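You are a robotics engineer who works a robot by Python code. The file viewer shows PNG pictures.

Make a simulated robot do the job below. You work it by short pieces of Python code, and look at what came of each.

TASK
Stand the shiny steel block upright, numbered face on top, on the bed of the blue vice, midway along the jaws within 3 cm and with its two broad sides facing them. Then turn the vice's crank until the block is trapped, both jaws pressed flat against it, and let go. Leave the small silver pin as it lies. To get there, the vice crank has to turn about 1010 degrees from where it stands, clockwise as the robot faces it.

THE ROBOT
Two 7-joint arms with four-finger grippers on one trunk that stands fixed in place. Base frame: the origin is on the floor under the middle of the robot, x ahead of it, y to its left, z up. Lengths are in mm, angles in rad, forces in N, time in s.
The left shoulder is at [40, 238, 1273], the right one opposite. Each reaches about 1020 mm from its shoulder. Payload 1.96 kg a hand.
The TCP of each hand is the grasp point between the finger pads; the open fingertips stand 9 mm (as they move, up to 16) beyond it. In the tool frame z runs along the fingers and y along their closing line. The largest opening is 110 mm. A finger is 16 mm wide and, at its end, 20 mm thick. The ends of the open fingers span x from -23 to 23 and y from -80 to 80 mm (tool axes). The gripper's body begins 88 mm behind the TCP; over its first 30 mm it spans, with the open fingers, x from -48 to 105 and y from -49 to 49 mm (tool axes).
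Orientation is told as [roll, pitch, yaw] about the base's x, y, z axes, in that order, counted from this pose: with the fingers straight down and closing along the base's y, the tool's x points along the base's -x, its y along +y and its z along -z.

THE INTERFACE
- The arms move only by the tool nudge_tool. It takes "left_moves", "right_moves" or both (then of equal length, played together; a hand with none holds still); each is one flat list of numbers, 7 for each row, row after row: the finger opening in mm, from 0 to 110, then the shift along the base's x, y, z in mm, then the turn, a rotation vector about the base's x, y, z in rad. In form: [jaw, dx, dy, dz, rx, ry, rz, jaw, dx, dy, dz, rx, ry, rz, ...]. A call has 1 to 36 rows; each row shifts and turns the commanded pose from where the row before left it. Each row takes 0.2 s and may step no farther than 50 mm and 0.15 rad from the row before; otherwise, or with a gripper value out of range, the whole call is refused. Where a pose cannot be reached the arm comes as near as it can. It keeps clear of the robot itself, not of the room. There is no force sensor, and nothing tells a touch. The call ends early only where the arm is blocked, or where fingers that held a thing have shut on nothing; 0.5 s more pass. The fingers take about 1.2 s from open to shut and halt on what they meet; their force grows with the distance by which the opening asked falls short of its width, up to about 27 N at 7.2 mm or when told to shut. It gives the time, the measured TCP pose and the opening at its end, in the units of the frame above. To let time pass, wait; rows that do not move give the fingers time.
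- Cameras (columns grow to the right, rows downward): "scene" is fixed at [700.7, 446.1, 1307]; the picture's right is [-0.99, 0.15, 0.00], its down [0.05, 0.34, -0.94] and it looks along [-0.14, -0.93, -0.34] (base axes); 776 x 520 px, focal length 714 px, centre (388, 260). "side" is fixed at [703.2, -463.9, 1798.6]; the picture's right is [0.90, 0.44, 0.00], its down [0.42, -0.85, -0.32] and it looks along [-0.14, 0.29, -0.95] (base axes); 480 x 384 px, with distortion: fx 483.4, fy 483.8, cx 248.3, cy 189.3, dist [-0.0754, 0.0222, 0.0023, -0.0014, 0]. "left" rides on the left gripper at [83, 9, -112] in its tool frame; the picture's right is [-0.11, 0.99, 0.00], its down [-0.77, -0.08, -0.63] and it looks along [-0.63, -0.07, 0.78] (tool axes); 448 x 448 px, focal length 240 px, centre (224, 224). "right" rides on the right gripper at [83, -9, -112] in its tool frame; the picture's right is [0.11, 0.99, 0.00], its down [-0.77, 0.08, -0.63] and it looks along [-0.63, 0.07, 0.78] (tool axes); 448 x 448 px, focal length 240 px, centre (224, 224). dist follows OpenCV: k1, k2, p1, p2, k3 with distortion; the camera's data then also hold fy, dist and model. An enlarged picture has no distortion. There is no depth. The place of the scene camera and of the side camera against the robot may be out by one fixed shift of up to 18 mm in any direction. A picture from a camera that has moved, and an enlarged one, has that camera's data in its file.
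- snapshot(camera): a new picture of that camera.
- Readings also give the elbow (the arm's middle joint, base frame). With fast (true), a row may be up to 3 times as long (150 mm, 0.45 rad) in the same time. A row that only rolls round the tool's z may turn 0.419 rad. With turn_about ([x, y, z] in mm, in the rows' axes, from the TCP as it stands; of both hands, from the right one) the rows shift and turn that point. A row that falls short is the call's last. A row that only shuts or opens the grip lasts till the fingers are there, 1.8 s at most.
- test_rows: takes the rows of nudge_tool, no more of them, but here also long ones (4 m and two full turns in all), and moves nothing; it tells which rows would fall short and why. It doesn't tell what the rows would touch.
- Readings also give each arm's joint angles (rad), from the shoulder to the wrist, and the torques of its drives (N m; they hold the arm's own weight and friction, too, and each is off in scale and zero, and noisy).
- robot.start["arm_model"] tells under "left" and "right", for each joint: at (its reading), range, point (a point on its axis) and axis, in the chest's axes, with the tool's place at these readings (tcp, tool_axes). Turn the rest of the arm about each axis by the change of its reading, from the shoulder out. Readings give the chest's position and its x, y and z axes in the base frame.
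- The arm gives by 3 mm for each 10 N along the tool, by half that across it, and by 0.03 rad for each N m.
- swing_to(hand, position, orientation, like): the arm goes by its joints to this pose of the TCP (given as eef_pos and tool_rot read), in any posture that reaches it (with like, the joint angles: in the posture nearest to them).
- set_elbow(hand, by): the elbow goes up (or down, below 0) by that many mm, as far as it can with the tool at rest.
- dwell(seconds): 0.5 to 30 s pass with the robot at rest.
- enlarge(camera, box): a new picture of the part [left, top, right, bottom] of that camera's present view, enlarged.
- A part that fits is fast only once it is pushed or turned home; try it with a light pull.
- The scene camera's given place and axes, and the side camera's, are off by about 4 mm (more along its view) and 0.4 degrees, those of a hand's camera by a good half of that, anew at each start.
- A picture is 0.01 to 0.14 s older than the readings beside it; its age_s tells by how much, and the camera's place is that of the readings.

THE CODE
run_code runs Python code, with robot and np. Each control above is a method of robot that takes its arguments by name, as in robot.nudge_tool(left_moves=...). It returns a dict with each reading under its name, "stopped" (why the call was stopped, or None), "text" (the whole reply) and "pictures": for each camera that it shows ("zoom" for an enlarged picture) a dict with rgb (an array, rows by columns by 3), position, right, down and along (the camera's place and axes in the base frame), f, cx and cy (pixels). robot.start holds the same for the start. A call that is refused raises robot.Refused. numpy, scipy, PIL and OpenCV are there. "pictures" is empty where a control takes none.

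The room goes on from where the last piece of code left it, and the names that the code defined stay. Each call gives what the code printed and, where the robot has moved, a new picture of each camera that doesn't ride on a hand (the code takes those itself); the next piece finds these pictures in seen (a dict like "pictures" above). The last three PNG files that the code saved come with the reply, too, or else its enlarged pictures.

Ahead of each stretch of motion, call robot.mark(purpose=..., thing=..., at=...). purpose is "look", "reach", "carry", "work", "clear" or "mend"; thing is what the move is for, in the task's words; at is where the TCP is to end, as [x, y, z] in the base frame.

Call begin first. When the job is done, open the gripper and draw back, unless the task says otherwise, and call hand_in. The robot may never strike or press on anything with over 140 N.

Request:
begin()

```text
The code runs in /workdir/runs/start0.
clock: 0.0
left_eef_pos: [446.0, -21.4, 1180.3]
left_tool_rot: [-0.001, 0.001, -0.396]
left_gripper_width: 109.8
left_joint angles: [1.897, 0.269, -1.576, 1.957, -1.834, 1.85, -2.443]
left_joint torques: [29.64, 4.99, 10.36, -3.24, -0.01, -0.43, 0.07]
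left_elbow: [452.8, 325.6, 1412.8]
right_eef_pos: [401.9, -457.7, 1157.4]
right_tool_rot: [0.001, 0.0, -0.399]
right_gripper_width: 110.1
right_joint angles: [1.525, -0.288, 1.18, 2.159, 0.44, 2.457, 0.695]
right_joint torques: [25.67, 1.76, -8.54, 1.5, 0.07, -0.04, -0.03]
right_elbow: [471.5, -142.4, 1262.0]
chest position: [0.5, 1.1, 1272.6]
chest axes: [[1.0, 0.0, 0.0], [0.0, 1.0, 0.0], [0.0, 0.0, 1.0]]
at 0 s; pictures: scene, side
```

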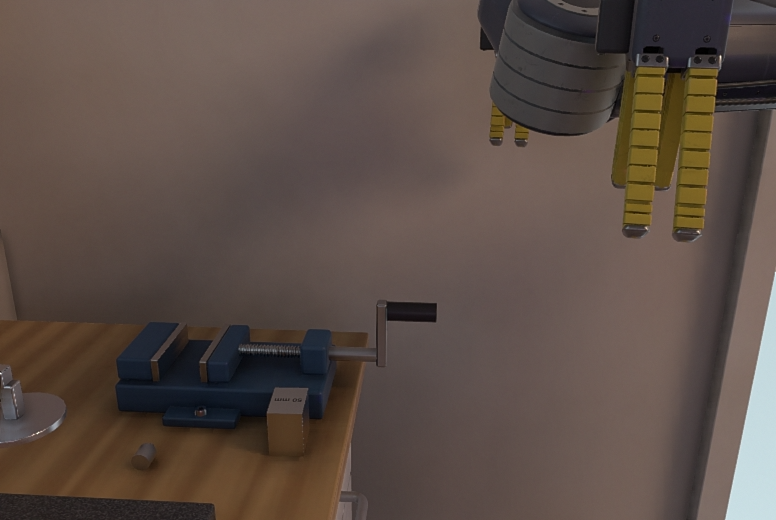

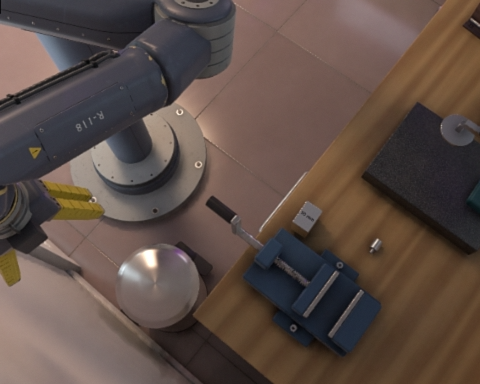

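```python
import json, cv2
from PIL import Image
print(robot.start.keys())
print(robot.start['text'])
print(json.dumps(robot.start['arm_model'], default=lambda o: np.asarray(o).tolist()))
for k,v in robot.start['pictures'].items():
    print(k,{a:b for a,b in v.items() if a!='rgb'})
z1=robot.enlarge(camera='scene',box=[100,270,460,510])
print(z1.keys(), {a:b for a,b in z1['pictures']['zoom'].items() if a!='rgb'}, z1['pictures']['zoom']['rgb'].shape)
z2=robot.enlarge(camera='side',box=[190,180,400,370])
print({a:b for a,b in z2['pictures']['zoom'].items() if a!='rgb'}, z2['pictures']['zoom']['rgb'].shape)
```

```text
dict_keys(['stopped', 'text', 'clock', 'left_eef_pos', 'left_tool_rot', 'left_gripper_width', 'left_joint angles', 'left_joint torques', 'left_elbow', 'right_eef_pos', 'right_tool_rot', 'right_gripper_width', 'right_joint angles', 'right_joint torques', 'right_elbow', 'chest position', 'chest axes', 'pictures', 'arm_model'])
clock: 0.0
left_eef_pos: [446.0, -21.4, 1180.3]
left_tool_rot: [-0.001, 0.001, -0.396]
left_gripper_width: 109.8
left_joint angles: [1.897, 0.269, -1.576, 1.957, -1.834, 1.85, -2.443]
left_joint torques: [29.64, 4.99, 10.36, -3.24, -0.01, -0.43, 0.07]
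left_elbow: [452.8, 325.6, 1412.8]
right_eef_pos: [401.9, -457.7, 1157.4]
right_tool_rot: [0.001, 0.0, -0.399]
right_gripper_width: 110.1
right_joint angles: [1.525, -0.288, 1.18, 2.159, 0.44, 2.457, 0.695]
right_joint torques: [25.67, 1.76, -8.54, 1.5, 0.07, -0.04, -0.03]
right_elbow: [471.5, -142.4, 1262.0]
chest position: [0.5, 1.1, 1272.6]
chest axes: [[1.0, 0.0, 0.0], [0.0, 1.0, 0.0], [0.0, 0.0, 1.0]]
{"left": {"at": [1.89665, 0.26896, -1.57638, 1.95651, -1.83486, 1.8504, -2.44329], "range": [[-1.15192, 2.96706], [-0.40143, 2.56563], [-2.56563, 2.56563], [0.03491, 2.51327], [-2.86234, 2.86234], [-2.86234, 2.86234], [-3.00197, 3.00197]], "point": [[40.0, 161.1, 0.0], [40.0, 238.3, 0.0], [161.3, 273.6, 41.0], [452.6, 324.0, 139.2], [471.7, 211.0, 145.0], [446.3, -21.0, 135.2], [446.3, -21.1, 80.2]], "axis": [[0.0, -1.0, 0.0], [-0.3201, 0.0, 0.9474], [-0.9133, -0.2657, -0.3086], [0.3187, 0.0053, -0.9478], [0.1088, 0.9932, 0.0422], [0.7695, 0.3981, 0.4994], [0.0005, 0.001, 1.0]], "slides": [false, false, false, false, false, false, false], "tcp": [446.2, -21.2, -92.7], "tool_axes": [[-0.9228, 0.3853, 0.0001], [0.3853, 0.9228, -0.0012], [-0.0005, -0.001, -1.0]]}, "right": {"at": [1.52542, -0.28868, 1.17967, 2.1595, 0.43947, 2.4569, 0.69499], "range": [[-1.15192, 2.96706], [-0.40143, 2.56563], [-2.56563, 2.56563], [0.03491, 2.51327], [-2.86234, 2.86234], [-2.86234, 2.86234], [-3.00197, 3.00197]], "point": [[40.0, -161.1, 0.0], [40.0, -238.3, 0.0], [167.1, -200.5, -5.8], [473.0, -141.6, -7.0], [471.7, -248.4, 34.9], [401.9, -457.5, 112.2], [401.9, -457.5, 57.2]], "axis": [[0.0, -1.0, 0.0], [-0.0453, 0.0, -0.999], [0.9576, 0.2848, -0.0434], [0.0666, -0.3655, -0.9284], [-0.2987, -0.8951, 0.3309], [0.2535, -0.8282, -0.4999], [0.0001, -0.0003, -1.0]], "slides": [false, false,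 false, false, false, false, false], "tcp": [402.0, -457.6, -115.6], "tool_axes": [[-0.9218, 0.3876, -0.0003], [0.3876, 0.9218, -0.0003], [0.0001, -0.0003, -1.0]]}}
scene {'position': array([ 700.7,  446.1, 1307. ]), 'right': array([-0.9885,  0.1513,  0.    ]), 'down': array([ 0.0519,  0.3391, -0.9393]), 'along': array([-0.1421, -0.9285, -0.343 ]), 'f': 714.3, 'cx': 388.0, 'cy': 260.0, 'age_s': 0.028}
right {'position': array([ 321.5, -431.7, 1268.4]), 'right': array([2.873e-01, 9.579e-01, 8.000e-04]), 'down': array([ 0.7439, -0.2237,  0.6298]), 'along': array([ 0.6034, -0.1803, -0.7768]), 'f': 239.9, 'cx': 224.0, 'cy': 224.0, 'age_s': 0.028}
left {'position': array([ 372.2,   18.4, 1292.2]), 'right': array([4.798e-01, 8.774e-01, 1.000e-04]), 'down': array([ 0.6814, -0.3726,  0.63  ]), 'along': array([ 0.5527, -0.3022, -0.7766]), 'f': 239.9, 'cx': 224.0, 'cy': 224.0, 'age_s': 0.025}
side {'position': array([ 703.2, -463.9, 1798.6]), 'right': array([0.8962, 0.4436, 0.    ]), 'down': array([ 0.4199, -0.8483, -0.3225]), 'along': array([-0.1431,  0.289 , -0.9466]), 'f': 483.4, 'cx': 248.3, 'cy': 189.3, 'fy': 483.8, 'dist': array([-0.0754,  0.0222,  0.0023, -0.0014,  0.    ]), 'model': 'radial', 'age_s': 0.026}
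dict_keys(['stopped', 'text', '2.16 times; it has an f, cx and cy of its own', 'pictures']) {'position': array([ 700.7,  446.1, 1307. ]), 'right': array([-0.9885,  0.1513,  0.    ]), 'down': array([ 0.0519,  0.3391, -0.9393]), 'along': array([-0.1421, -0.9285, -0.343 ]), 'f': 1539.8, 'cx': 620.8, 'cy': -20.2, 'age_s': 0.028} (520, 776, 3)
{'position': array([ 703.2, -463.9, 1798.6]), 'right': array([0.8962, 0.4436, 0.    ]), 'down': array([ 0.4199, -0.8483, -0.3225]), 'along': array([-0.1431,  0.289 , -0.9466]), 'f': 962.9, 'cx': 144.7, 'cy': 18.9, 'age_s': 0.026} (384, 480, 3)
at 0 s; pictures: 002_zoom.png, 003_zoom.png
```

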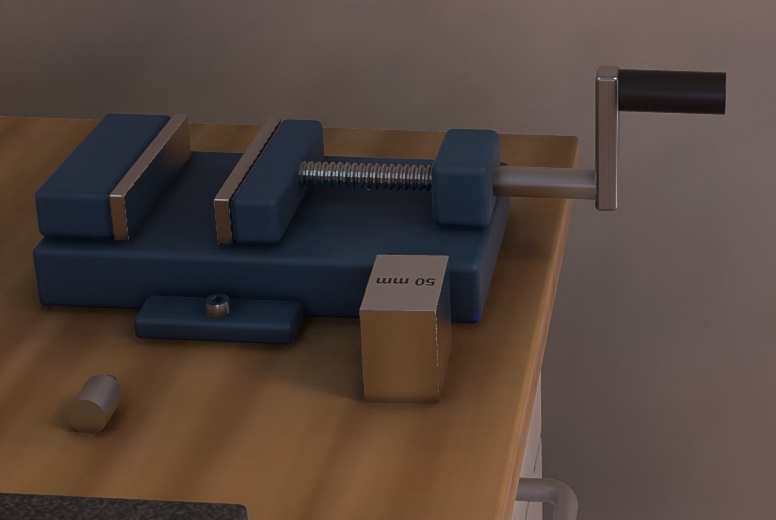

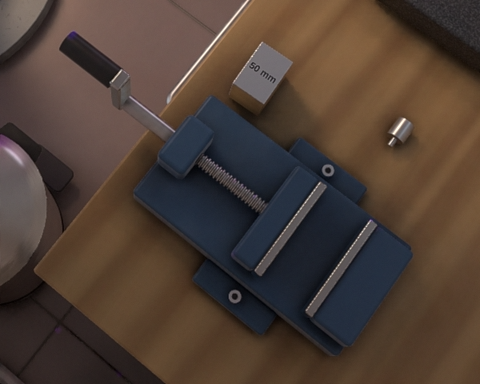

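```python
def save(p,name,scale=1):
    im=Image.fromarray(np.asarray(p['rgb']).astype(np.uint8))
    if scale!=1: im=im.resize((int(im.width*scale),int(im.height*scale)),Image.LANCZOS)
    im.save(name)
def zoom(cam,box): return robot.enlarge(camera=cam,box=box)['pictures']['zoom']
def snap(cam): return robot.snapshot(camera=cam)['pictures'][cam]
L0=snap('left');R0=snap('right')
save(L0,'l0.png',2);save(R0,'r0.png',2)
```

```text
at 0 s; pictures: l0.png, r0.png
```

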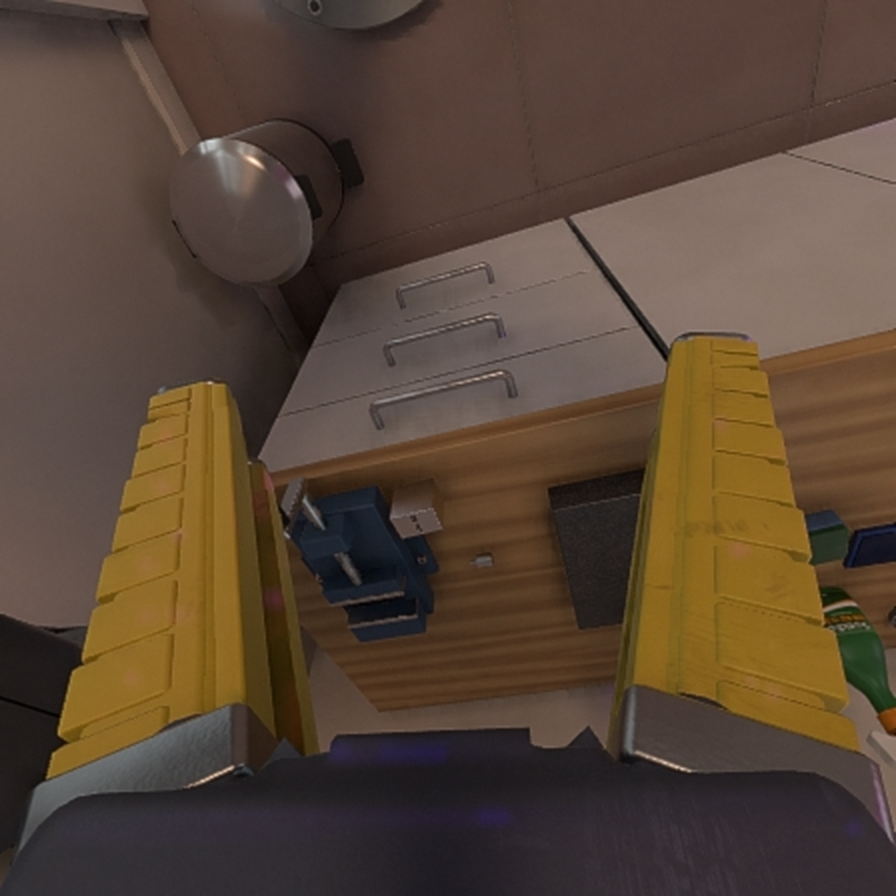

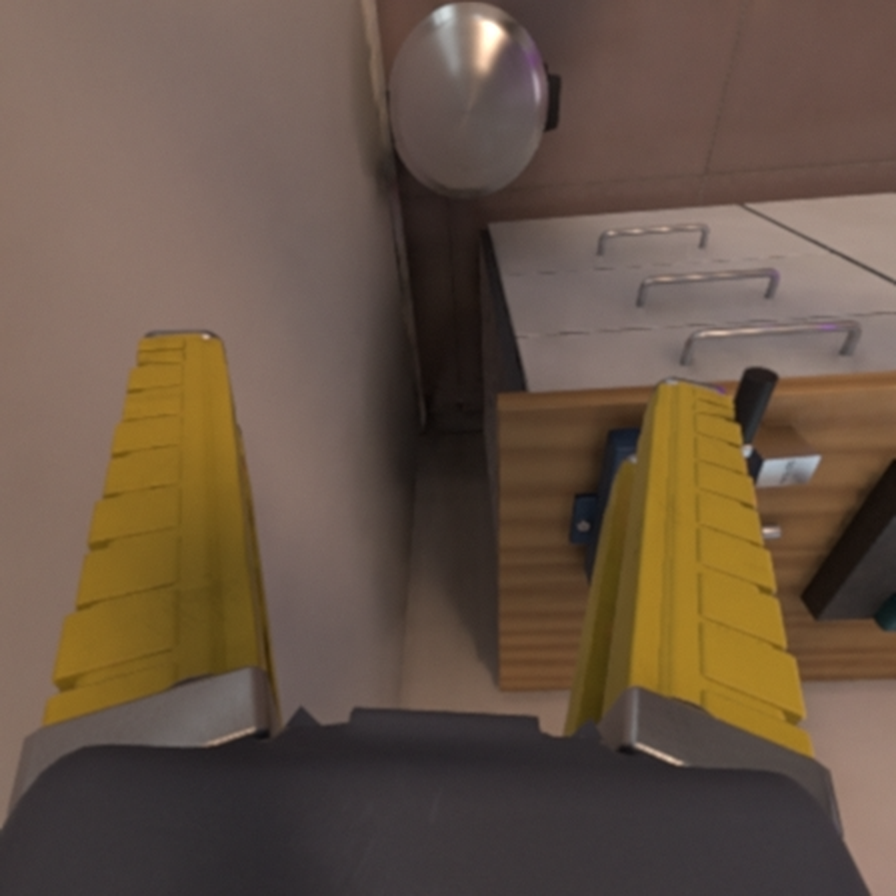

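```python
Zs_block=zoom('scene',[230,370,360,470])
Zs_jaw=zoom('scene',[110,310,270,420])
Zs_crank=zoom('scene',[290,280,450,390])
save(Zs_block,'a.png');save(Zs_jaw,'b.png');save(Zs_crank,'c.png')
```

```text
at 0 s; pictures: a.png, b.png, c.png
```

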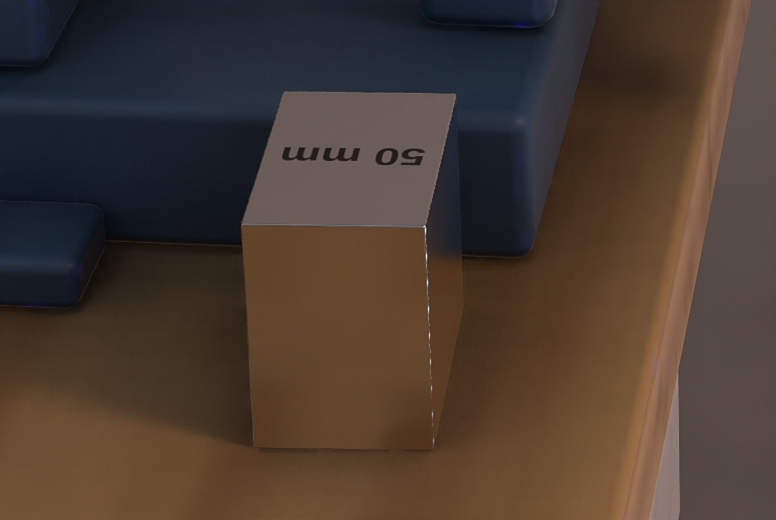

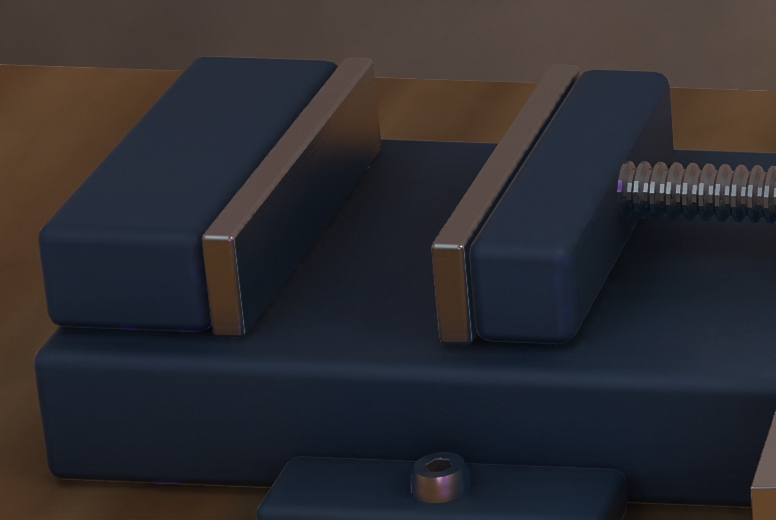

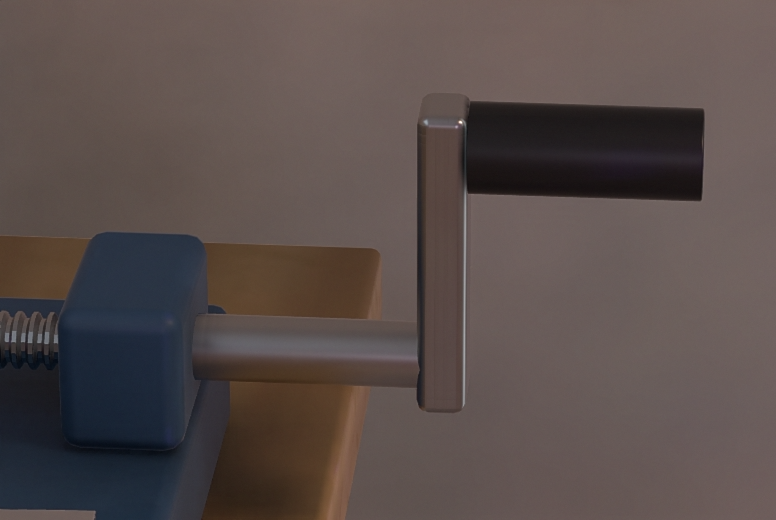

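```python
Zt_block=zoom('side',[268,188,348,252])
Zt_jaw=zoom('side',[275,255,395,351])
Zt_crank=zoom('side',[195,185,305,273])
save(Zt_block,'a.png',2);save(Zt_jaw,'b.png',2);save(Zt_crank,'c.png',2)
```

```text
at 0 s; pictures: a.png, b.png, c.png
```

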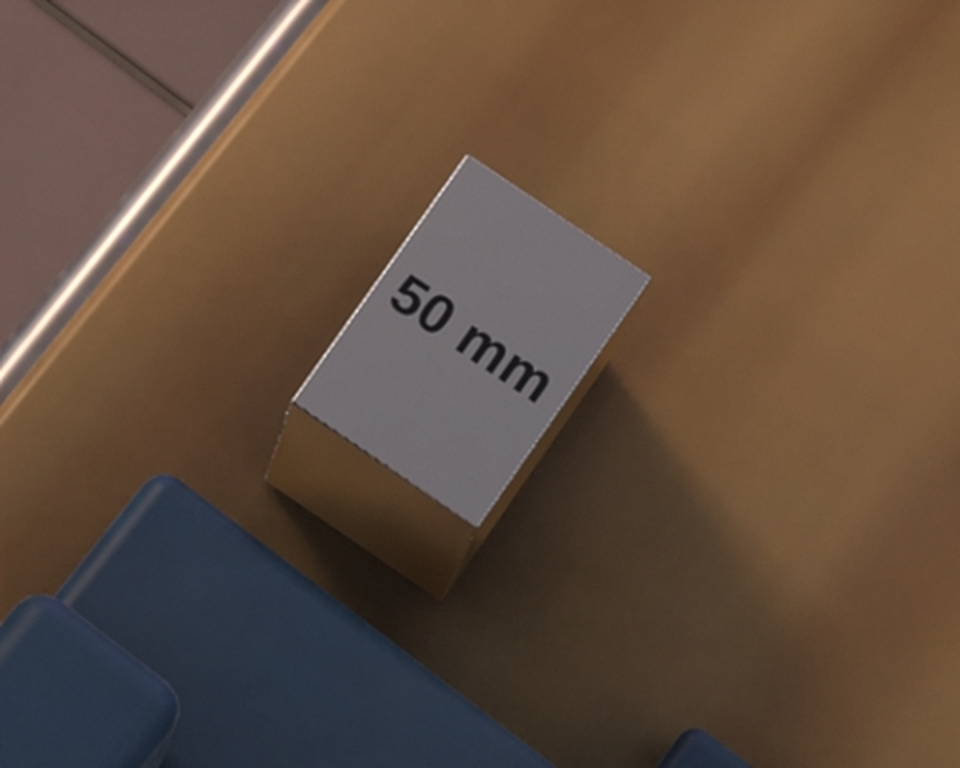

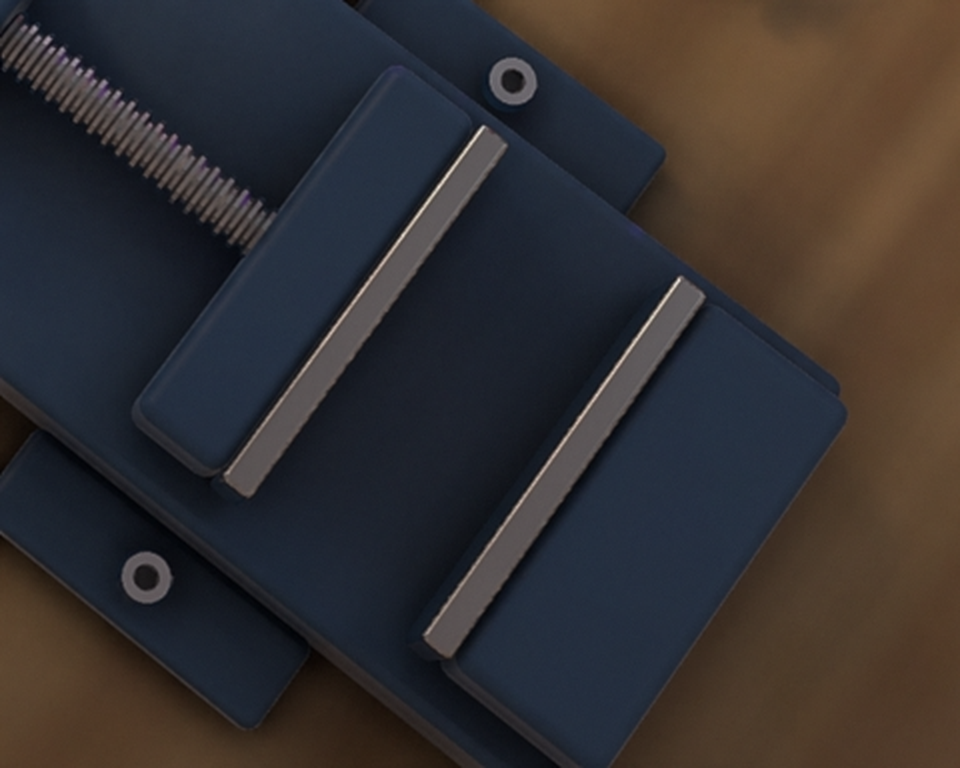

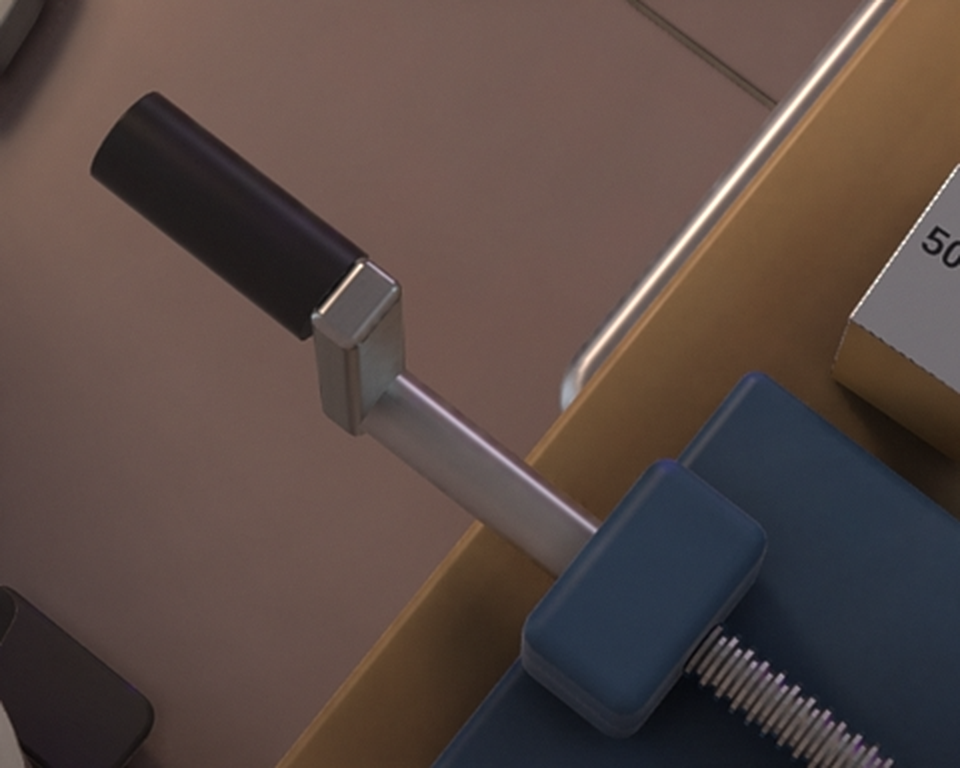

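```python
np.set_printoptions(precision=3,suppress=True,linewidth=160)
def ray(p,uv,s=1):
    u=(uv[0]+0.5)/s-0.5; v=(uv[1]+0.5)/s-0.5
    d=np.array(p['along'])+np.array(p['right'])*(u-p['cx'])/p['f']+np.array(p['down'])*(v-p['cy'])/p.get('fy',p['f'])
    return np.array(p['position'],float),d/np.linalg.norm(d)
def tri(*rays):
    A=np.zeros((3,3));b=np.zeros(3)
    for o,d in rays:
        M=np.eye(3)-np.outer(d,d);A+=M;b+=M@o
    x=np.linalg.solve(A,b)
    return x,[float(np.linalg.norm(np.cross(x-o,d))) for o,d in rays]
def proj(p,X,s=1):
    d=np.array(X,float)-p['position'];z=d@p['along']
    uv=np.array([p['cx']+p['f']*(d@p['right'])/z,p['cy']+p.get('fy',p['f'])*(d@p['down'])/z])
    return (uv+0.5)*s-0.5
def onz(r,z):
    o,d=r;return o+d*(z-o[2])/d[2]
pts={
'b_nearL':(Zs_block,(426,226),Zt_block,(467,155)),
'b_farL':(Zs_block,(242,224),Zt_block,(651,277)),
'b_farR':(Zs_block,(284,92),Zt_block,(479,526)),
'b_nearR':(Zs_block,(456,94),Zt_block,(293,401)),
'b_nearR_bot':(Zs_block,(464,308),Zt_block,(266,479)),
'fix_L_in':(Zs_jaw,(235,237),Zt_jaw,(681,276)),
'fix_L_out':(Zs_jaw,(204,236),Zt_jaw,(706,295)),
'fix_R_in':(Zs_jaw,(373,59),Zt_jaw,(422,638)),
'fix_R_out':(Zs_jaw,(346,58),Zt_jaw,(447,658)),
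'mov_L_in':(Zs_jaw,(433,246),Zt_jaw,(508,144)),
'mov_L_out':(Zs_jaw,(465,247),Zt_jaw,(483,125)),
'mov_R_in':(Zs_jaw,(553,66),Zt_jaw,(249,498)),
'mov_R_out':(Zs_jaw,(580,67),Zt_jaw,(223,479)),
'bolt':(Zs_jaw,(439,464),Zt_jaw,(513,81)),
'h_end':(Zs_crank,(702,155),Zt_crank,(122,134)),
'h_root':(Zs_crank,(468,147),Zt_crank,(336,297)),
'arm_top':(Zs_crank,(444,108),Zt_crank,(357,303)),
'shaft_in':(Zs_crank,(200,347),Zt_crank,(580,555)),
}
P={}
for k,(a,ua,b,ub) in pts.items():
    P[k],e=tri(ray(a,ua),ray(b,ub,2));print(k,P[k],np.round(e,1))
n=np.linalg.norm
for a,b in [('b_nearL','b_farL'),('b_nearR','b_farR'),('b_nearR','b_nearL'),('b_farR','b_farL'),('fix_R_in','fix_L_in'),('mov_R_in','mov_L_in'),('mov_L_in','fix_L_in'),('mov_R_in','fix_R_in'),('h_end','h_root')]:
    d=P[b]-P[a];print(a,b,n(d).round(1),np.degrees(np.arctan2(d[1],d[0])).round(1))
```

```text
b_nearL [ 686.601 -168.174  924.158] [5.4 5.4]
b_farL [ 720.918 -173.556  924.35 ] [5.5 5.5]
b_farR [ 712.95  -222.374  924.051] [5.4 5.4]
b_nearR [ 678.658 -217.077  923.791] [5.4 5.4]
b_nearR_bot [ 678.715 -216.948  873.571] [5.6 5.6]
fix_L_in [ 839.556 -279.371  936.065] [4.7 4.7]
fix_L_out [ 846.409 -280.734  936.121] [4.9 4.9]
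fix_R_in [ 818.736 -376.773  934.898] [5. 5.]
fix_R_out [ 825.463 -378.155  934.985] [5.3 5.3]
mov_L_in [ 793.698 -269.34   935.526] [5.1 5.1]
mov_L_out [ 786.663 -267.931  935.471] [4.8 4.8]
mov_R_in [ 772.686 -366.642  934.542] [4.9 4.9]
mov_R_out [ 765.847 -365.482  934.34 ] [4.9 4.9]
bolt [ 793.558 -245.197  892.531] [5.5 5.5]
h_end [ 531.713 -264.471  979.978] [5.7 5.7]
h_root [ 586.093 -275.527  980.455] [5.4 5.4]
arm_top [ 591.712 -276.988  990.183] [5.3 5.3]
shaft_in [ 649.533 -289.667  925.011] [5.7 5.7]
b_nearL b_farL 34.7 -8.9
b_nearR b_farR 34.7 -8.8
b_nearR b_nearL 49.5 80.8
b_farR b_farL 49.5 80.7
fix_R_in fix_L_in 99.6 77.9
mov_R_in mov_L_in 99.6 77.8
mov_L_in fix_L_in 46.9 -12.3
mov_R_in fix_R_in 47.2 -12.4
h_end h_root 55.5 -11.5
at 0 s; pictures: none, as the robot has not moved
```

```python
ZL=zoom('left',[135,230,230,325])
ZR=zoom('right',[350,175,430,255])
ZR2=zoom('right',[235,185,335,285])
save(ZL,'a.png',2);save(ZR,'b.png',2);save(ZR2,'c.png',2)
```

```text
at 0 s; pictures: a.png, b.png, c.png
```

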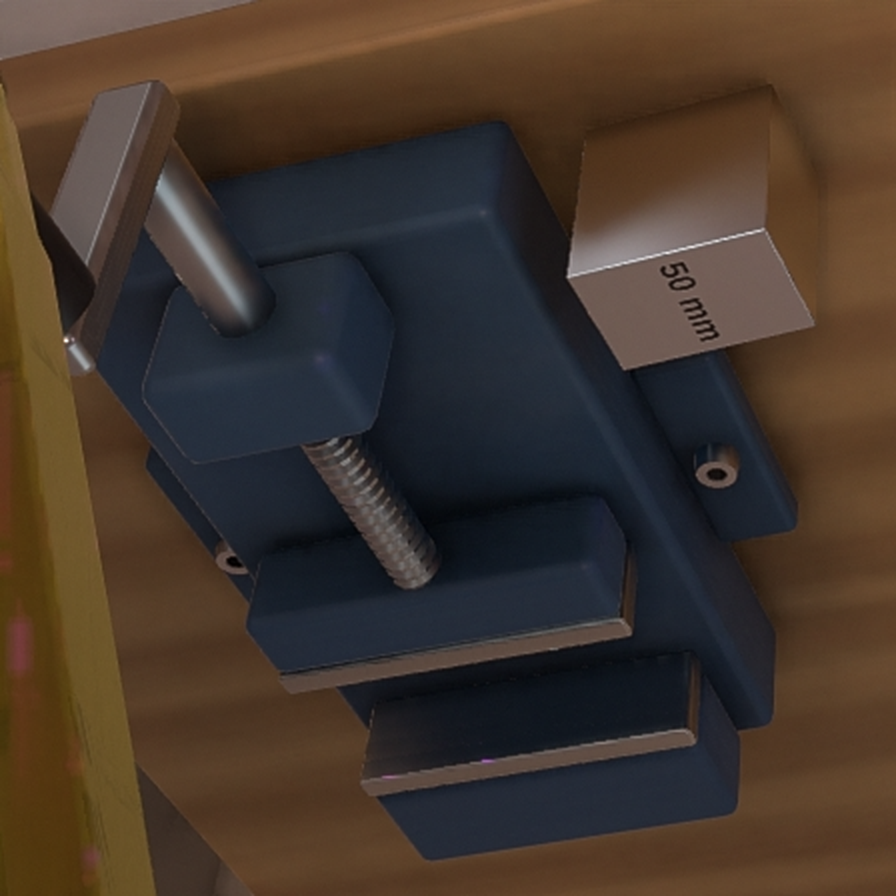

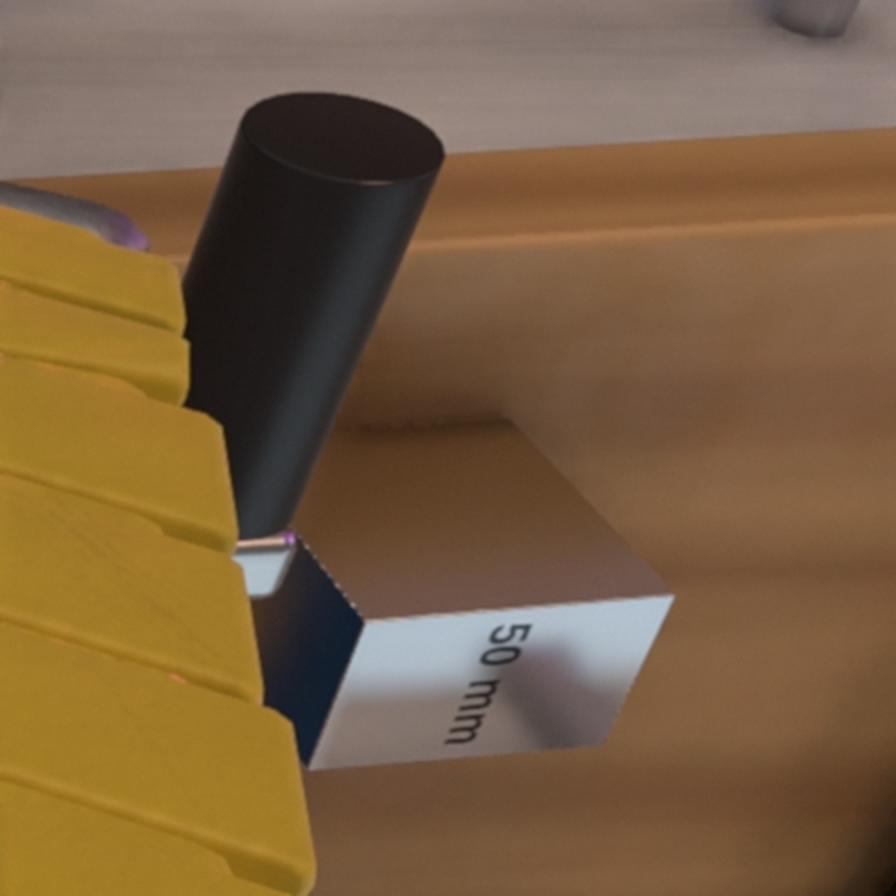

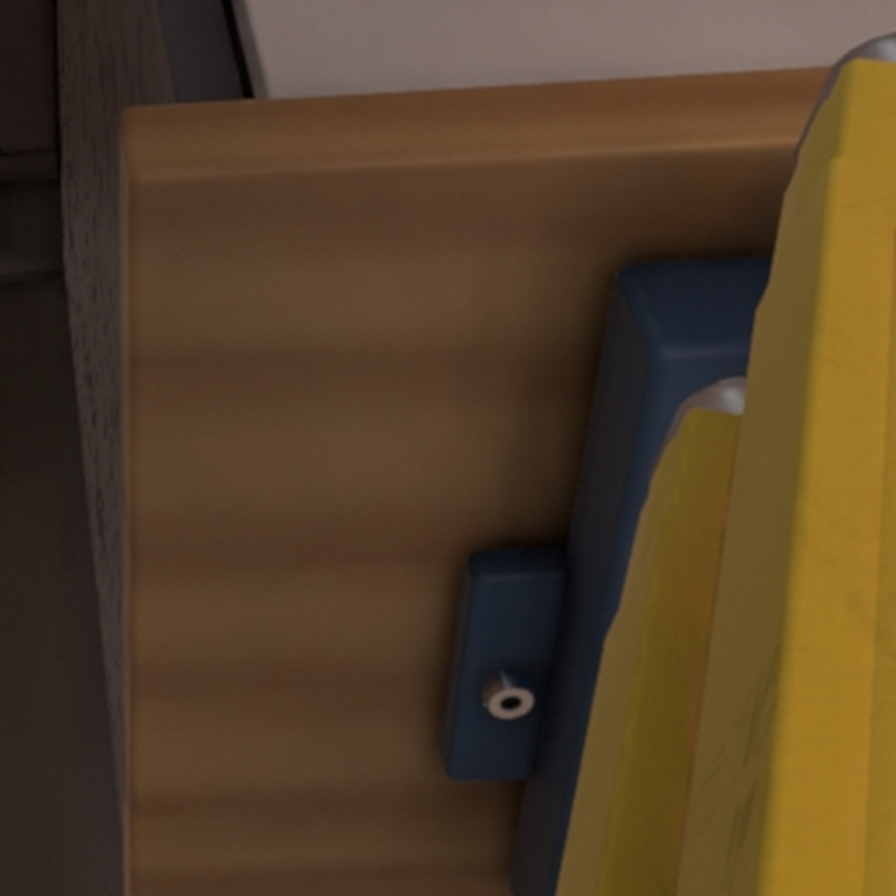

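```python
Zs_lf=zoom('scene',[590,160,730,254])
Zs_rf=zoom('scene',[450,80,579,166])
Zt_rf=zoom('side',[40,170,120,234])
save(Zs_lf,'a.png');save(Zs_rf,'b.png');save(Zt_rf,'c.png',2)
```

```text
at 0 s; pictures: a.png, b.png, c.png
```

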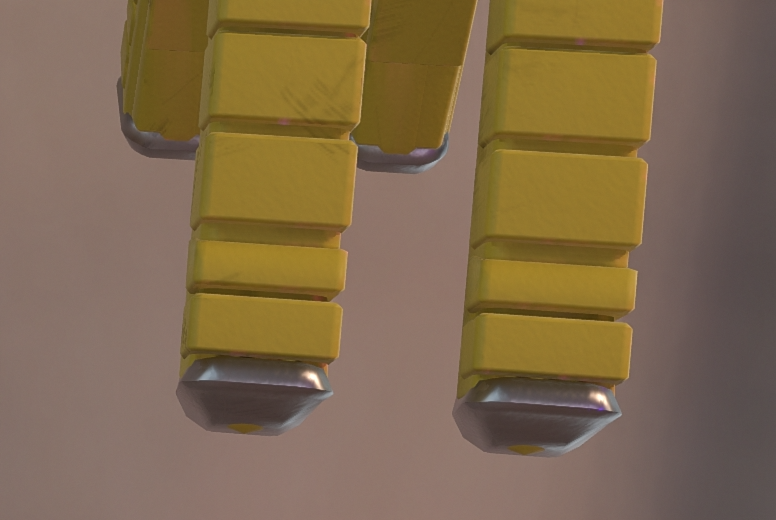

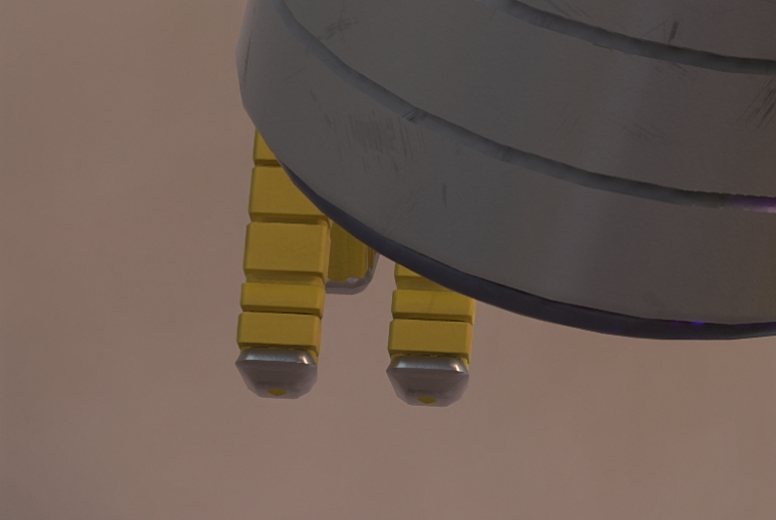

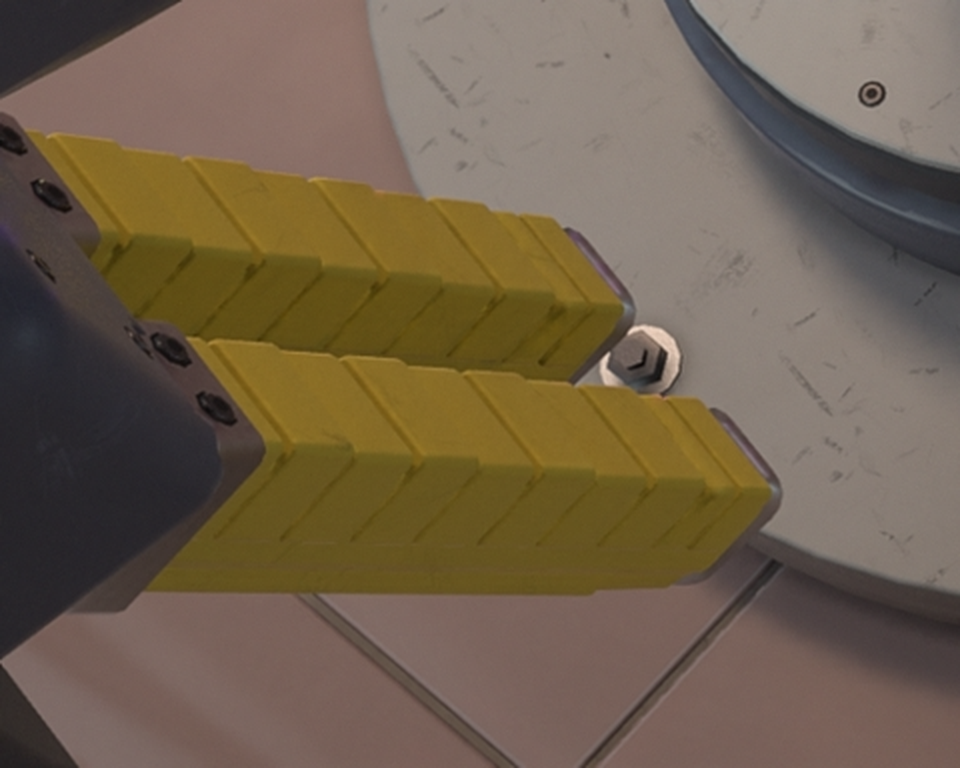

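```python
from scipy.spatial.transform import Rotation as Rot
from scipy.optimize import least_squares
R0m=np.diag([-1.,1,-1])
def toolR(rpy): return Rot.from_euler('xyz',rpy).as_matrix()@R0m
def rpy_of(R): return Rot.from_matrix(R@R0m.T).as_euler('xyz')
obs=[] # (name, cam, pic, uv, scale)
for k,(a,ua,b,ub) in pts.items():
    w=3 if k in('h_end','h_root','arm_top','shaft_in') else 1
    obs.append((k,'scene',a,ua,1,w));obs.append((k,'side',b,ub,2,w))
for k,uv in {'b_nearL':(765,229),'b_farL':(815,324),'b_farR':(624,370),'b_nearR':(567,275),'b_nearR_bot':(586,131),'b_nearL_bot':(772,85),'bolt':(716,473),'mov_L_in':(633,636),'mov_L_out':(624,621),'mov_R_in':(289,694),'mov_R_out':(278,677),'fix_L_in':(688,730),'fix_L_out':(697,744),'fix_R_in':(360,782),'fix_R_out':(370,797),'bolt2':(235,561)}.items():
    obs.append((k,'left',ZL,uv,2,1))
for k,uv in {'b_nearL':(674,595),'b_farL':(604,743),'b_farR':(309,769),'b_nearR':(365,621),'b_nearL_bot':(512,420),'h_end':(343,138)}.items():
    obs.append((k,'right',ZR,uv,2,1))
obs.append(('bolt2','right',ZR2,(511,703),2,1))
obs.append(('bolt2','side',Zt_jaw,(146,577),2,1))
obs.append(('b_nearL_bot','scene',Zs_block,(434,449),1,1))
obs.append(('b_farL_bot','scene',Zs_block,(254,447),1,1))
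obs.append(('fix_L_bot','scene',Zs_jaw,(244,334),1,1))
obs.append(('mov_L_bot','scene',Zs_jaw,(441,342),1,1))
obs+= [('Lf-','scene',Zs_lf,(245,429),1,3),('Lf+','scene',Zs_lf,(526,450),1,3),('Rf-','scene',Zs_rf,(277,392),1,2),('Rf+','scene',Zs_rf,(427,400),1,2)]
cams=['scene','side','left','right']
def camM(p): return np.array([p['right'],p['down'],p['along']],float).T
def corr(p,cam,C):
    M=camM(p);U,_,Vt=np.linalg.svd(M);M=U@Vt
    e=C[cam];pos=np.array(p['position'],float)+M@e[:3]
    if cam in('scene','side'):pos=pos+C['shift']
    M2=M@Rot.from_rotvec(e[3:]).as_matrix()
    q=dict(p);q.update(position=pos,right=M2[:,0],down=M2[:,1],along=M2[:,2]);return q
def proj(p,X,s=1):
    d=np.array(X,float)-p['position'];z=d@p['along']
    return np.array([p['cx']+p['f']*(d@p['right'])/z,p['cy']+p.get('fy',p['f'])*(d@p['down'])/z])*s-0.5
def ray(p,uv,s=1):
    u=(uv[0]+0.5)/s; v=(uv[1]+0.5)/s
    d=np.array(p['along'])+np.array(p['right'])*(u-p['cx'])/p['f']+np.array(p['down'])*(v-p['cy'])/p.get('fy',p['f'])
    return np.array(p['position'],float),d/np.linalg.norm(d)
def Rz(a): return Rot.from_euler('z',a).as_matrix()
free=['bolt','bolt2','h_end','h_root','arm_top','shaft_in']
S=robot.start
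def unpack(x):
    C={c:x[6*i:6*i+6] for i,c in enumerate(cams)};C['shift']=x[24:27]
    b=x[27:34];v=x[34:42];f=x[42:45];Q={}
    for nm,sx,sy in [('nearL',-1,1),('farL',1,1),('farR',1,-1),('nearR',-1,-1)]:
        Q['b_'+nm]=b[:3]+Rz(b[3])@[sx*b[4]/2,sy*b[5]/2,0];Q['b_'+nm+'_bot']=Q['b_'+nm]-[0,0,b[6]]
    for nm,sy in [('L',1),('R',-1)]:
        for j,xx in [('fix_%s_in',0),('fix_%s_out',v[6]),('mov_%s_in',-v[4]),('mov_%s_out',-v[4]-v[6])]:
            Q[j%nm]=v[:3]+Rz(v[3])@[xx,sy*v[5]/2,0]
        Q['fix_%s_bot'%nm]=Q['fix_%s_in'%nm]-[0,0,v[7]];Q['mov_%s_bot'%nm]=Q['mov_%s_in'%nm]-[0,0,v[7]]
    for h,H in [('left','L'),('right','R')]:
        for sg,s in [(-1,'-'),(1,'+')]:
            Q[H+'f'+s]=np.array(S[h+'_eef_pos'])+toolR(S[h+'_tool_rot'])@[sg*f[0],f[1],f[2]]
    for i,k in enumerate(free):Q[k]=x[45+3*i:48+3*i]
    return C,Q,b,v,f
def res(x,detail=False):
    C,Q,b,v,f=unpack(x);r=[]
    cache={}
    for k,cam,p,uv,s,w in obs:
        if id(p) not in cache: cache[id(p)]=corr(p,cam,C)
        e=proj(cache[id(p)],Q[k],s)-uv
        if detail:print(k,cam,e.round(1))
        r+=list(e/(1.5*w))
    for c in cams:
        sp,sr=(3,np.radians(.3)) if c in('scene','side') else (1.7,np.radians(.18))
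        r+=list(C[c][:3]/np.array([sp,sp,sp*1.5]))+list(C[c][3:]/sr)
    r+=list(C['shift']/9)+[(b[6]-50)/.3,(f[0]-15)/1,(f[1]-70)/8,(f[2]-9)/2]
    return np.array(r)
x0=np.r_[np.zeros(27),[700,-195,924,-.16,35,50,50],[829,-328,935,-.214,47,100,7,30],[15,70,9],P['bolt'],[765,-400,892],P['h_end'],P['h_root'],P['arm_top'],P['shaft_in']]
sol=least_squares(res,x0,x_scale='jac');C,Q,b,v,f=unpack(sol.x)
res(sol.x,True);sd=np.sqrt(np.diag(np.linalg.inv(sol.jac.T@sol.jac)))
for c in cams:print(c,C[c][:3],np.degrees(C[c][3:]))
print(C['shift']);print('block',b,np.degrees(b[3]),sd[27:34]);print('vice',v,np.degrees(v[3]),sd[34:42]);print(f)
for k in free:print(k,Q[k],Rz(-v[3])@(Q[k]-v[:3]))
```

```text
b_nearL scene [-0.8  0.6]
b_nearL side [ 0.4 -0.4]
b_farL scene [0.8 0.1]
b_farL side [0.5 0.3]
b_farR scene [0.7 0.4]
b_farR side [-0.8  1.2]
b_nearR scene [-0.2  0.7]
b_nearR side [-0.3  0.1]
b_nearR_bot scene [-1.2 -1.6]
b_nearR_bot side [ 0.1 -0.8]
fix_L_in scene [-1.4  1. ]
fix_L_in side [-0.8 -0.6]
fix_L_out scene [-0.3  0.8]
fix_L_out side [0.4 0.4]
fix_R_in scene [1.1 0.1]
fix_R_in side [ 0.3 -0.5]
fix_R_out scene [1.4 0.2]
fix_R_out side [1.9 0.7]
mov_L_in scene [-0.1 -0.5]
mov_L_in side [0.4 0.2]
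mov_L_out scene [-2.  -0.3]
mov_L_out side [-0.2 -0.3]
mov_R_in scene [-0.4 -0.7]
mov_R_in side [-0.7  0.3]
mov_R_out scene [-0.5 -0.8]
mov_R_out side [-0.6 -1.4]
bolt scene [0.9 0.8]
bolt side [0.  0.3]
h_end scene [ 0.3 -1.3]
h_end side [ 1.6 -1.1]
h_root scene [ 0.1 -0. ]
h_root side [0.1 0. ]
arm_top scene [-0.2  0. ]
arm_top side [-0.1 -0.1]
shaft_in scene [ 1.1 -0.1]
shaft_in side [0.8 0.4]
b_nearL left [ 0.3 -0. ]
b_farL left [0.6 0.5]
b_farR left [ 0.3 -1. ]
b_nearR left [0.5 2. ]
b_nearR_bot left [ 0.5 -0.5]
b_nearL_bot left [-1.1 -1.9]
bolt left [0.4 1.2]
mov_L_in left [-1.  -1.1]
mov_L_out left [-1.  -1.2]
mov_R_in left [ 0.6 -0.6]
mov_R_out left [0.5 2.1]
fix_L_in left [ 0.4 -0.1]
fix_L_out left [-0.5 -0.5]
fix_R_in left [-0.6  1.3]
fix_R_out left [-0.6 -0.9]
bolt2 left [0.6 0.4]
b_nearL right [ 1.4 -0.9]
b_farL right [-0.4  1.5]
b_farR right [-0.2  0.7]
b_nearR right [0.8 0.7]
b_nearL_bot right [-1.8 -1.9]
h_end right [-0.1 -0.1]
bolt2 right [ 0.2 -0.2]
bolt2 side [-0.5  0.3]
b_nearL_bot scene [-0.6 -0.1]
b_farL_bot scene [ 1.2 -0.6]
fix_L_bot scene [0.4 0.1]
mov_L_bot scene [ 0.6 -0.1]
Lf- scene [ 0.7 -0.5]
Lf+ scene [ 0.2 -0. ]
Rf- scene [0.2 0.2]
Rf+ scene [0.5 0.1]
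scene [0.602 0.121 0.199] [ 0.421  0.26  -0.406]
side [ 1.025  1.187 -1.503] [-0.238  0.133  0.19 ]
left [-0.029 -1.479 -0.122] [ 0.122 -0.139 -0.096]
right [ 0.06  -0.39  -4.056] [ 0.01   0.038 -0.145]
[ 8.202 -6.26   0.947]
block [ 707.974 -206.071  927.098   -0.166   34.679   49.576   49.699] -9.494207584835907 [1.257 1.395 1.822 0.003 0.18  0.212 0.213]
vice [ 837.088 -339.348  938.724   -0.217   47.024   99.395    7.086   25.185] -12.457755878026518 [1.605 1.563 1.827 0.002 0.266 0.379 0.156 0.327]
[15.048 72.104  9.412]
bolt [ 801.594 -256.673  895.076] [-52.493  73.071 -43.648]
bolt2 [ 769.784 -399.469  895.01 ] [-52.75  -73.225 -43.714]
h_end [ 540.23  -273.491  985.178] [-304.076    0.268   46.454]
h_root [ 594.34  -285.221  985.002] [-248.709    0.487   46.278]
arm_top [ 599.987 -286.695  994.711] [-242.877    0.265   55.987]
shaft_in [ 657.47  -299.963  929.234] [-183.886   -0.29    -9.49 ]
at 0 s; pictures: none, as the robot has not moved
```

```python
R0c=corr(R0,'right',C);L0c=corr(L0,'left',C)
for uv in [(378,0),(400,190),(428,430)]: print('wall foot',onz(ray(R0c,uv,2),0))
for uv in [(148,22),(200,140),(312,345)]: print('wall foot L',onz(ray(L0c,uv,2),0))
for uv in [(499,412),(896,390),(499,690)]: print('bench',onz(ray(R0c,uv,2),877))
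AM=S['arm_model'];chest=np.array([0,0,1273.])
def fk(q,h='right'):
    m=AM[h];R=np.eye(3);t=np.zeros(3);ptsj=[];axs=[]
    for i in range(7):
        a=np.array(m['axis'][i]);a=a/n(a);p=np.array(m['point'][i])
        ptsj.append(R@p+t+chest);axs.append(R@a)
        Ri=Rot.from_rotvec(a*(q[i]-m['at'][i])).as_matrix()
        t=R@(p-Ri@p)+t;R=R@Ri
    return R@np.array(m['tcp'])+t+chest,R@np.array(m['tool_axes']).T,np.array(ptsj),np.array(axs)
p,R,J,A=fk(S['right_joint angles']);print(p,rpy_of(R));print(J)
def rows_between(p0,Ra,p1,Rb,jaw,N):
    d=(np.array(p1)-p0)/N;w=Rot.from_matrix(Rb@Ra.T).as_rotvec()/N
    return [float(x) for _ in range(N) for x in [jaw,*d,*w]]
ps=np.array(S['right_eef_pos']);Rs=toolR(S['right_tool_rot'])
yawB,yawV=b[3],v[3]
ex=Rz(yawV)@[1,0,0];ey=Rz(yawV)@[0,1,0];ez=np.array([0,0,1.])
for pitch in [0,-0.1,-0.2,-0.3]:
    pg=b[:3]+[0,0,-6];Rg=toolR([0,pitch,yawB]);Rp=toolR([0,pitch,yawV])
    pp=v[:3]-ex*22+[0,0,-25.5+44]
    rows=rows_between(ps,Rs,pg+[0,0,100],Rg,80,1)+rows_between(pg+[0,0,100],Rg,pg,Rg,80,1)+rows_between(pg,Rg,pg+[0,0,90],Rg,80,1)+rows_between(pg+[0,0,90],Rg,pp+[0,0,50],Rp,80,1)+rows_between(pp+[0,0,50],Rp,pp,Rp,80,1)
    t=robot.test_rows(right_moves=rows);print(pitch,t['text'])
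print(t.keys())
```

```text
wall foot [ 195.377 -535.305    0.   ]
wall foot [ 518.996 -608.476    0.   ]
wall foot [1216.35  -765.438    0.   ]
wall foot L [  26.821 -486.031    0.   ]
wall foot L [ 222.817 -548.093   -0.   ]
wall foot L [ 751.709 -649.635    0.   ]
bench [ 595.987 -459.736  877.   ]
bench [679.805 -87.26  877.   ]
bench [1187.378 -592.939  877.   ]
[ 402.042 -457.885 1157.175] [-0.    -0.    -0.398]
[[  40.    -161.1   1273.   ]
 [  40.    -238.3   1273.   ]
 [ 167.123 -200.587 1267.145]
 [ 473.063 -141.898 1265.805]
 [ 471.768 -248.709 1307.679]
 [ 401.974 -457.812 1384.975]
 [ 401.966 -457.806 1329.975]]
0 right hand would fall short: row 1, 2, 3, 4, 5 (row 1: the arm would meet the other arm; short by 417.0 mm and 0.227 rad; another posture of the arm reaches the last pose)
-0.1 right hand would fall short: row 1, 2, 3, 4, 5 (row 1: the arm would meet the other arm; short by 417.0 mm and 0.262 rad; another posture of the arm reaches the last pose)
-0.2 right hand would fall short: row 1, 2, 3, 4, 5 (row 1: the arm would meet the other arm; short by 417.0 mm and 0.314 rad; another posture of the arm reaches the last pose)
-0.3 right hand would fall short: row 1, 2, 3, 4, 5 (row 1: the arm would meet the other arm; short by 417.0 mm and 0.367 rad; another posture of the arm reaches the last pose)
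dict_keys(['stopped', 'text', 'right hand would fall short', 'pictures'])
at 0 s; pictures: scene, side
```

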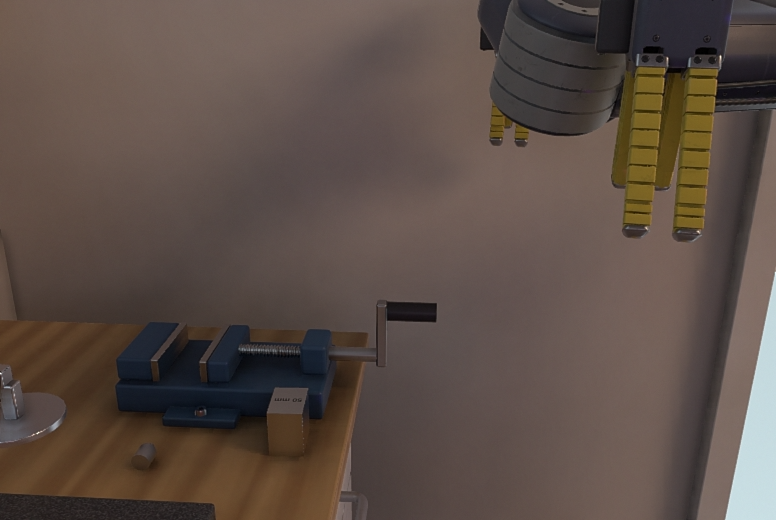

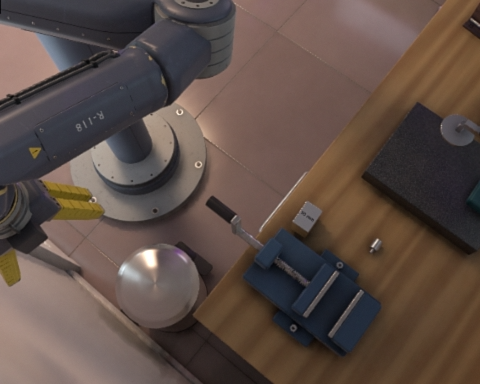

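```python
pl=np.array(S['left_eef_pos']);Rl=toolR(S['left_tool_rot'])
Z=[110,0,0,0,0,0,0]
for dl in [(0,60,0),(0,120,0),(0,200,0),(0,120,-100)]:
  for pitch in [0,-0.1,-0.2]:
    pg=b[:3]+[0,0,-6];Rg=toolR([0,pitch,yawB]);Rp=toolR([0,pitch,yawV])
    pp=v[:3]-ex*22+[0,0,-25.5+44]
    rows=rows_between(ps,Rs,pg+[0,0,100],Rg,80,1)+rows_between(pg+[0,0,100],Rg,pg,Rg,80,1)+rows_between(pg,Rg,pg+[0,0,90],Rg,80,1)+rows_between(pg+[0,0,90],Rg,pp+[0,0,50],Rp,80,1)+rows_between(pp+[0,0,50],Rp,pp,Rp,80,1)
    t=robot.test_rows(right_moves=rows,left_moves=[110,*dl,0,0,0]+Z*4);print(dl,pitch,t['text'])
def ik(p,R,q0,h,wq=1e-3):
    lo,hi=np.array(AM[h]['range']).T
    def r(q):
        a,B,_,_=fk(q,h);return np.r_[(a-p)/100,Rot.from_matrix(B@R.T).as_rotvec()*2,wq*(q-q0)]
    s=least_squares(r,np.clip(q0,lo+.03,hi-.03),bounds=(lo+.02,hi-.02));return s.x,n(s.fun[:6])*100
q=np.array(S['right_joint angles'])
for t in np.linspace(0,1,6):
    p=ps+(pg+[0,0,100]-ps)*t;q,e=ik(p,toolR([0,0,-.399+(yawB+.399)*t]),q,'right');print(q,round(e,1),fk(q)[2][3])
for p,R in[(pg,toolR([0,0,yawB])),(pp+[0,0,50],toolR([0,0,yawV])),(pp,toolR([0,0,yawV]))]:
    q,e=ik(p,R,q,'right');print(p,q,round(e,1),fk(q)[2][3])
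```

```text
(0, 60, 0) 0 right hand would fall short: row 1, 2, 3, 4, 5 (row 1: the arm would meet the other arm; short by 417.0 mm and 0.227 rad; another posture of the arm reaches the last pose)
(0, 60, 0) -0.1 right hand would fall short: row 1, 2, 3, 4, 5 (row 1: the arm would meet the other arm; short by 417.0 mm and 0.262 rad; another posture of the arm reaches the last pose)
(0, 60, 0) -0.2 right hand would fall short: row 1, 2, 3, 4, 5 (row 1: the arm would meet the other arm; short by 417.0 mm and 0.314 rad; another posture of the arm reaches the last pose)
(0, 120, 0) 0 right hand would fall short: row 1, 2, 3, 4 (row 1: the arm would meet the other arm; short by 417.0 mm and 0.227 rad; another posture of the arm reaches the last pose)
(0, 120, 0) -0.1 right hand would fall short: row 1, 2, 3, 4 (row 1: the arm would meet the other arm; short by 417.0 mm and 0.262 rad; another posture of the arm reaches the last pose)
(0, 120, 0) -0.2 right hand would fall short: row 1, 2, 3, 4, 5 (row 1: the arm would meet the other arm; short by 417.0 mm and 0.314 rad; another posture of the arm reaches the last pose)
(0, 200, 0) 0 right hand would fall short: row 1, 2, 3, 4 (row 1: the arm would meet the other arm; short by 396.0 mm and 0.227 rad; another posture of the arm reaches the last pose)
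(0, 200, 0) -0.1 right hand would fall short: row 1, 2, 3, 4, 5 (row 1: the arm would meet the other arm; short by 396.0 mm and 0.244 rad; another posture of the arm reaches the last pose)
(0, 200, 0) -0.2 right hand would fall short: row 1, 2, 3, 4, 5 (row 1: the arm would meet the other arm; short by 417.0 mm and 0.314 rad; another posture of the arm reaches the last pose)
(0, 120, -100) 0 right hand would fall short: row 1, 2, 3, 4 (row 1: the arm would meet the other arm; short by 417.0 mm and 0.227 rad; another posture of the arm reaches the last pose)
(0, 120, -100) -0.1 right hand would fall short: row 1, 2, 3, 4 (row 1: the arm would meet the other arm; short by 417.0 mm and 0.262 rad; another posture of the arm reaches the last pose)
(0, 120, -100) -0.2 right hand would fall short: row 1, 2, 3, 4, 5 (row 1: the arm would meet the other arm; short by 417.0 mm and 0.314 rad; another posture of the arm reaches the last pose)
[ 1.526 -0.288  1.18   2.159  0.439  2.457  0.695] 0.0 [ 473.041 -141.778 1266.069]
[ 1.36  -0.381  1.057  2.078  0.303  2.794  0.607] 0.0 [ 455.477 -100.284 1200.759]
[ 1.336 -0.381  1.093  1.857  0.385  2.842  0.761] 38.6 [ 453.607 -100.804 1189.856]
[ 1.25  -0.381  0.992  1.6    0.576  2.842  1.049] 57.1 [ 445.163  -99.238 1157.273]
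[ 1.077 -0.381  0.684  1.472  0.89   2.842  1.367] 44.4 [ 420.637  -92.918 1097.308]
[ 1.084 -0.381  0.597  1.27   1.043  2.842  1.57 ] 8.9 [ 421.947  -90.782 1101.995]
[ 707.974 -206.071  921.098] [ 0.916 -0.321  0.48   1.242  1.446  2.608  1.889] 0.0 [ 394.768 -113.06  1037.751]
[ 815.606 -334.602 1007.224] [1.374 0.009 0.666 0.427 1.755 2.121 2.36 ] 0.0 [ 478.87  -262.515 1212.218]
[ 815.606 -334.602  957.224] [1.349 0.03  0.71  0.326 1.821 1.954 2.482] 0.0 [ 476.346 -273.16  1200.371]
at 0 s; pictures: scene, side
```

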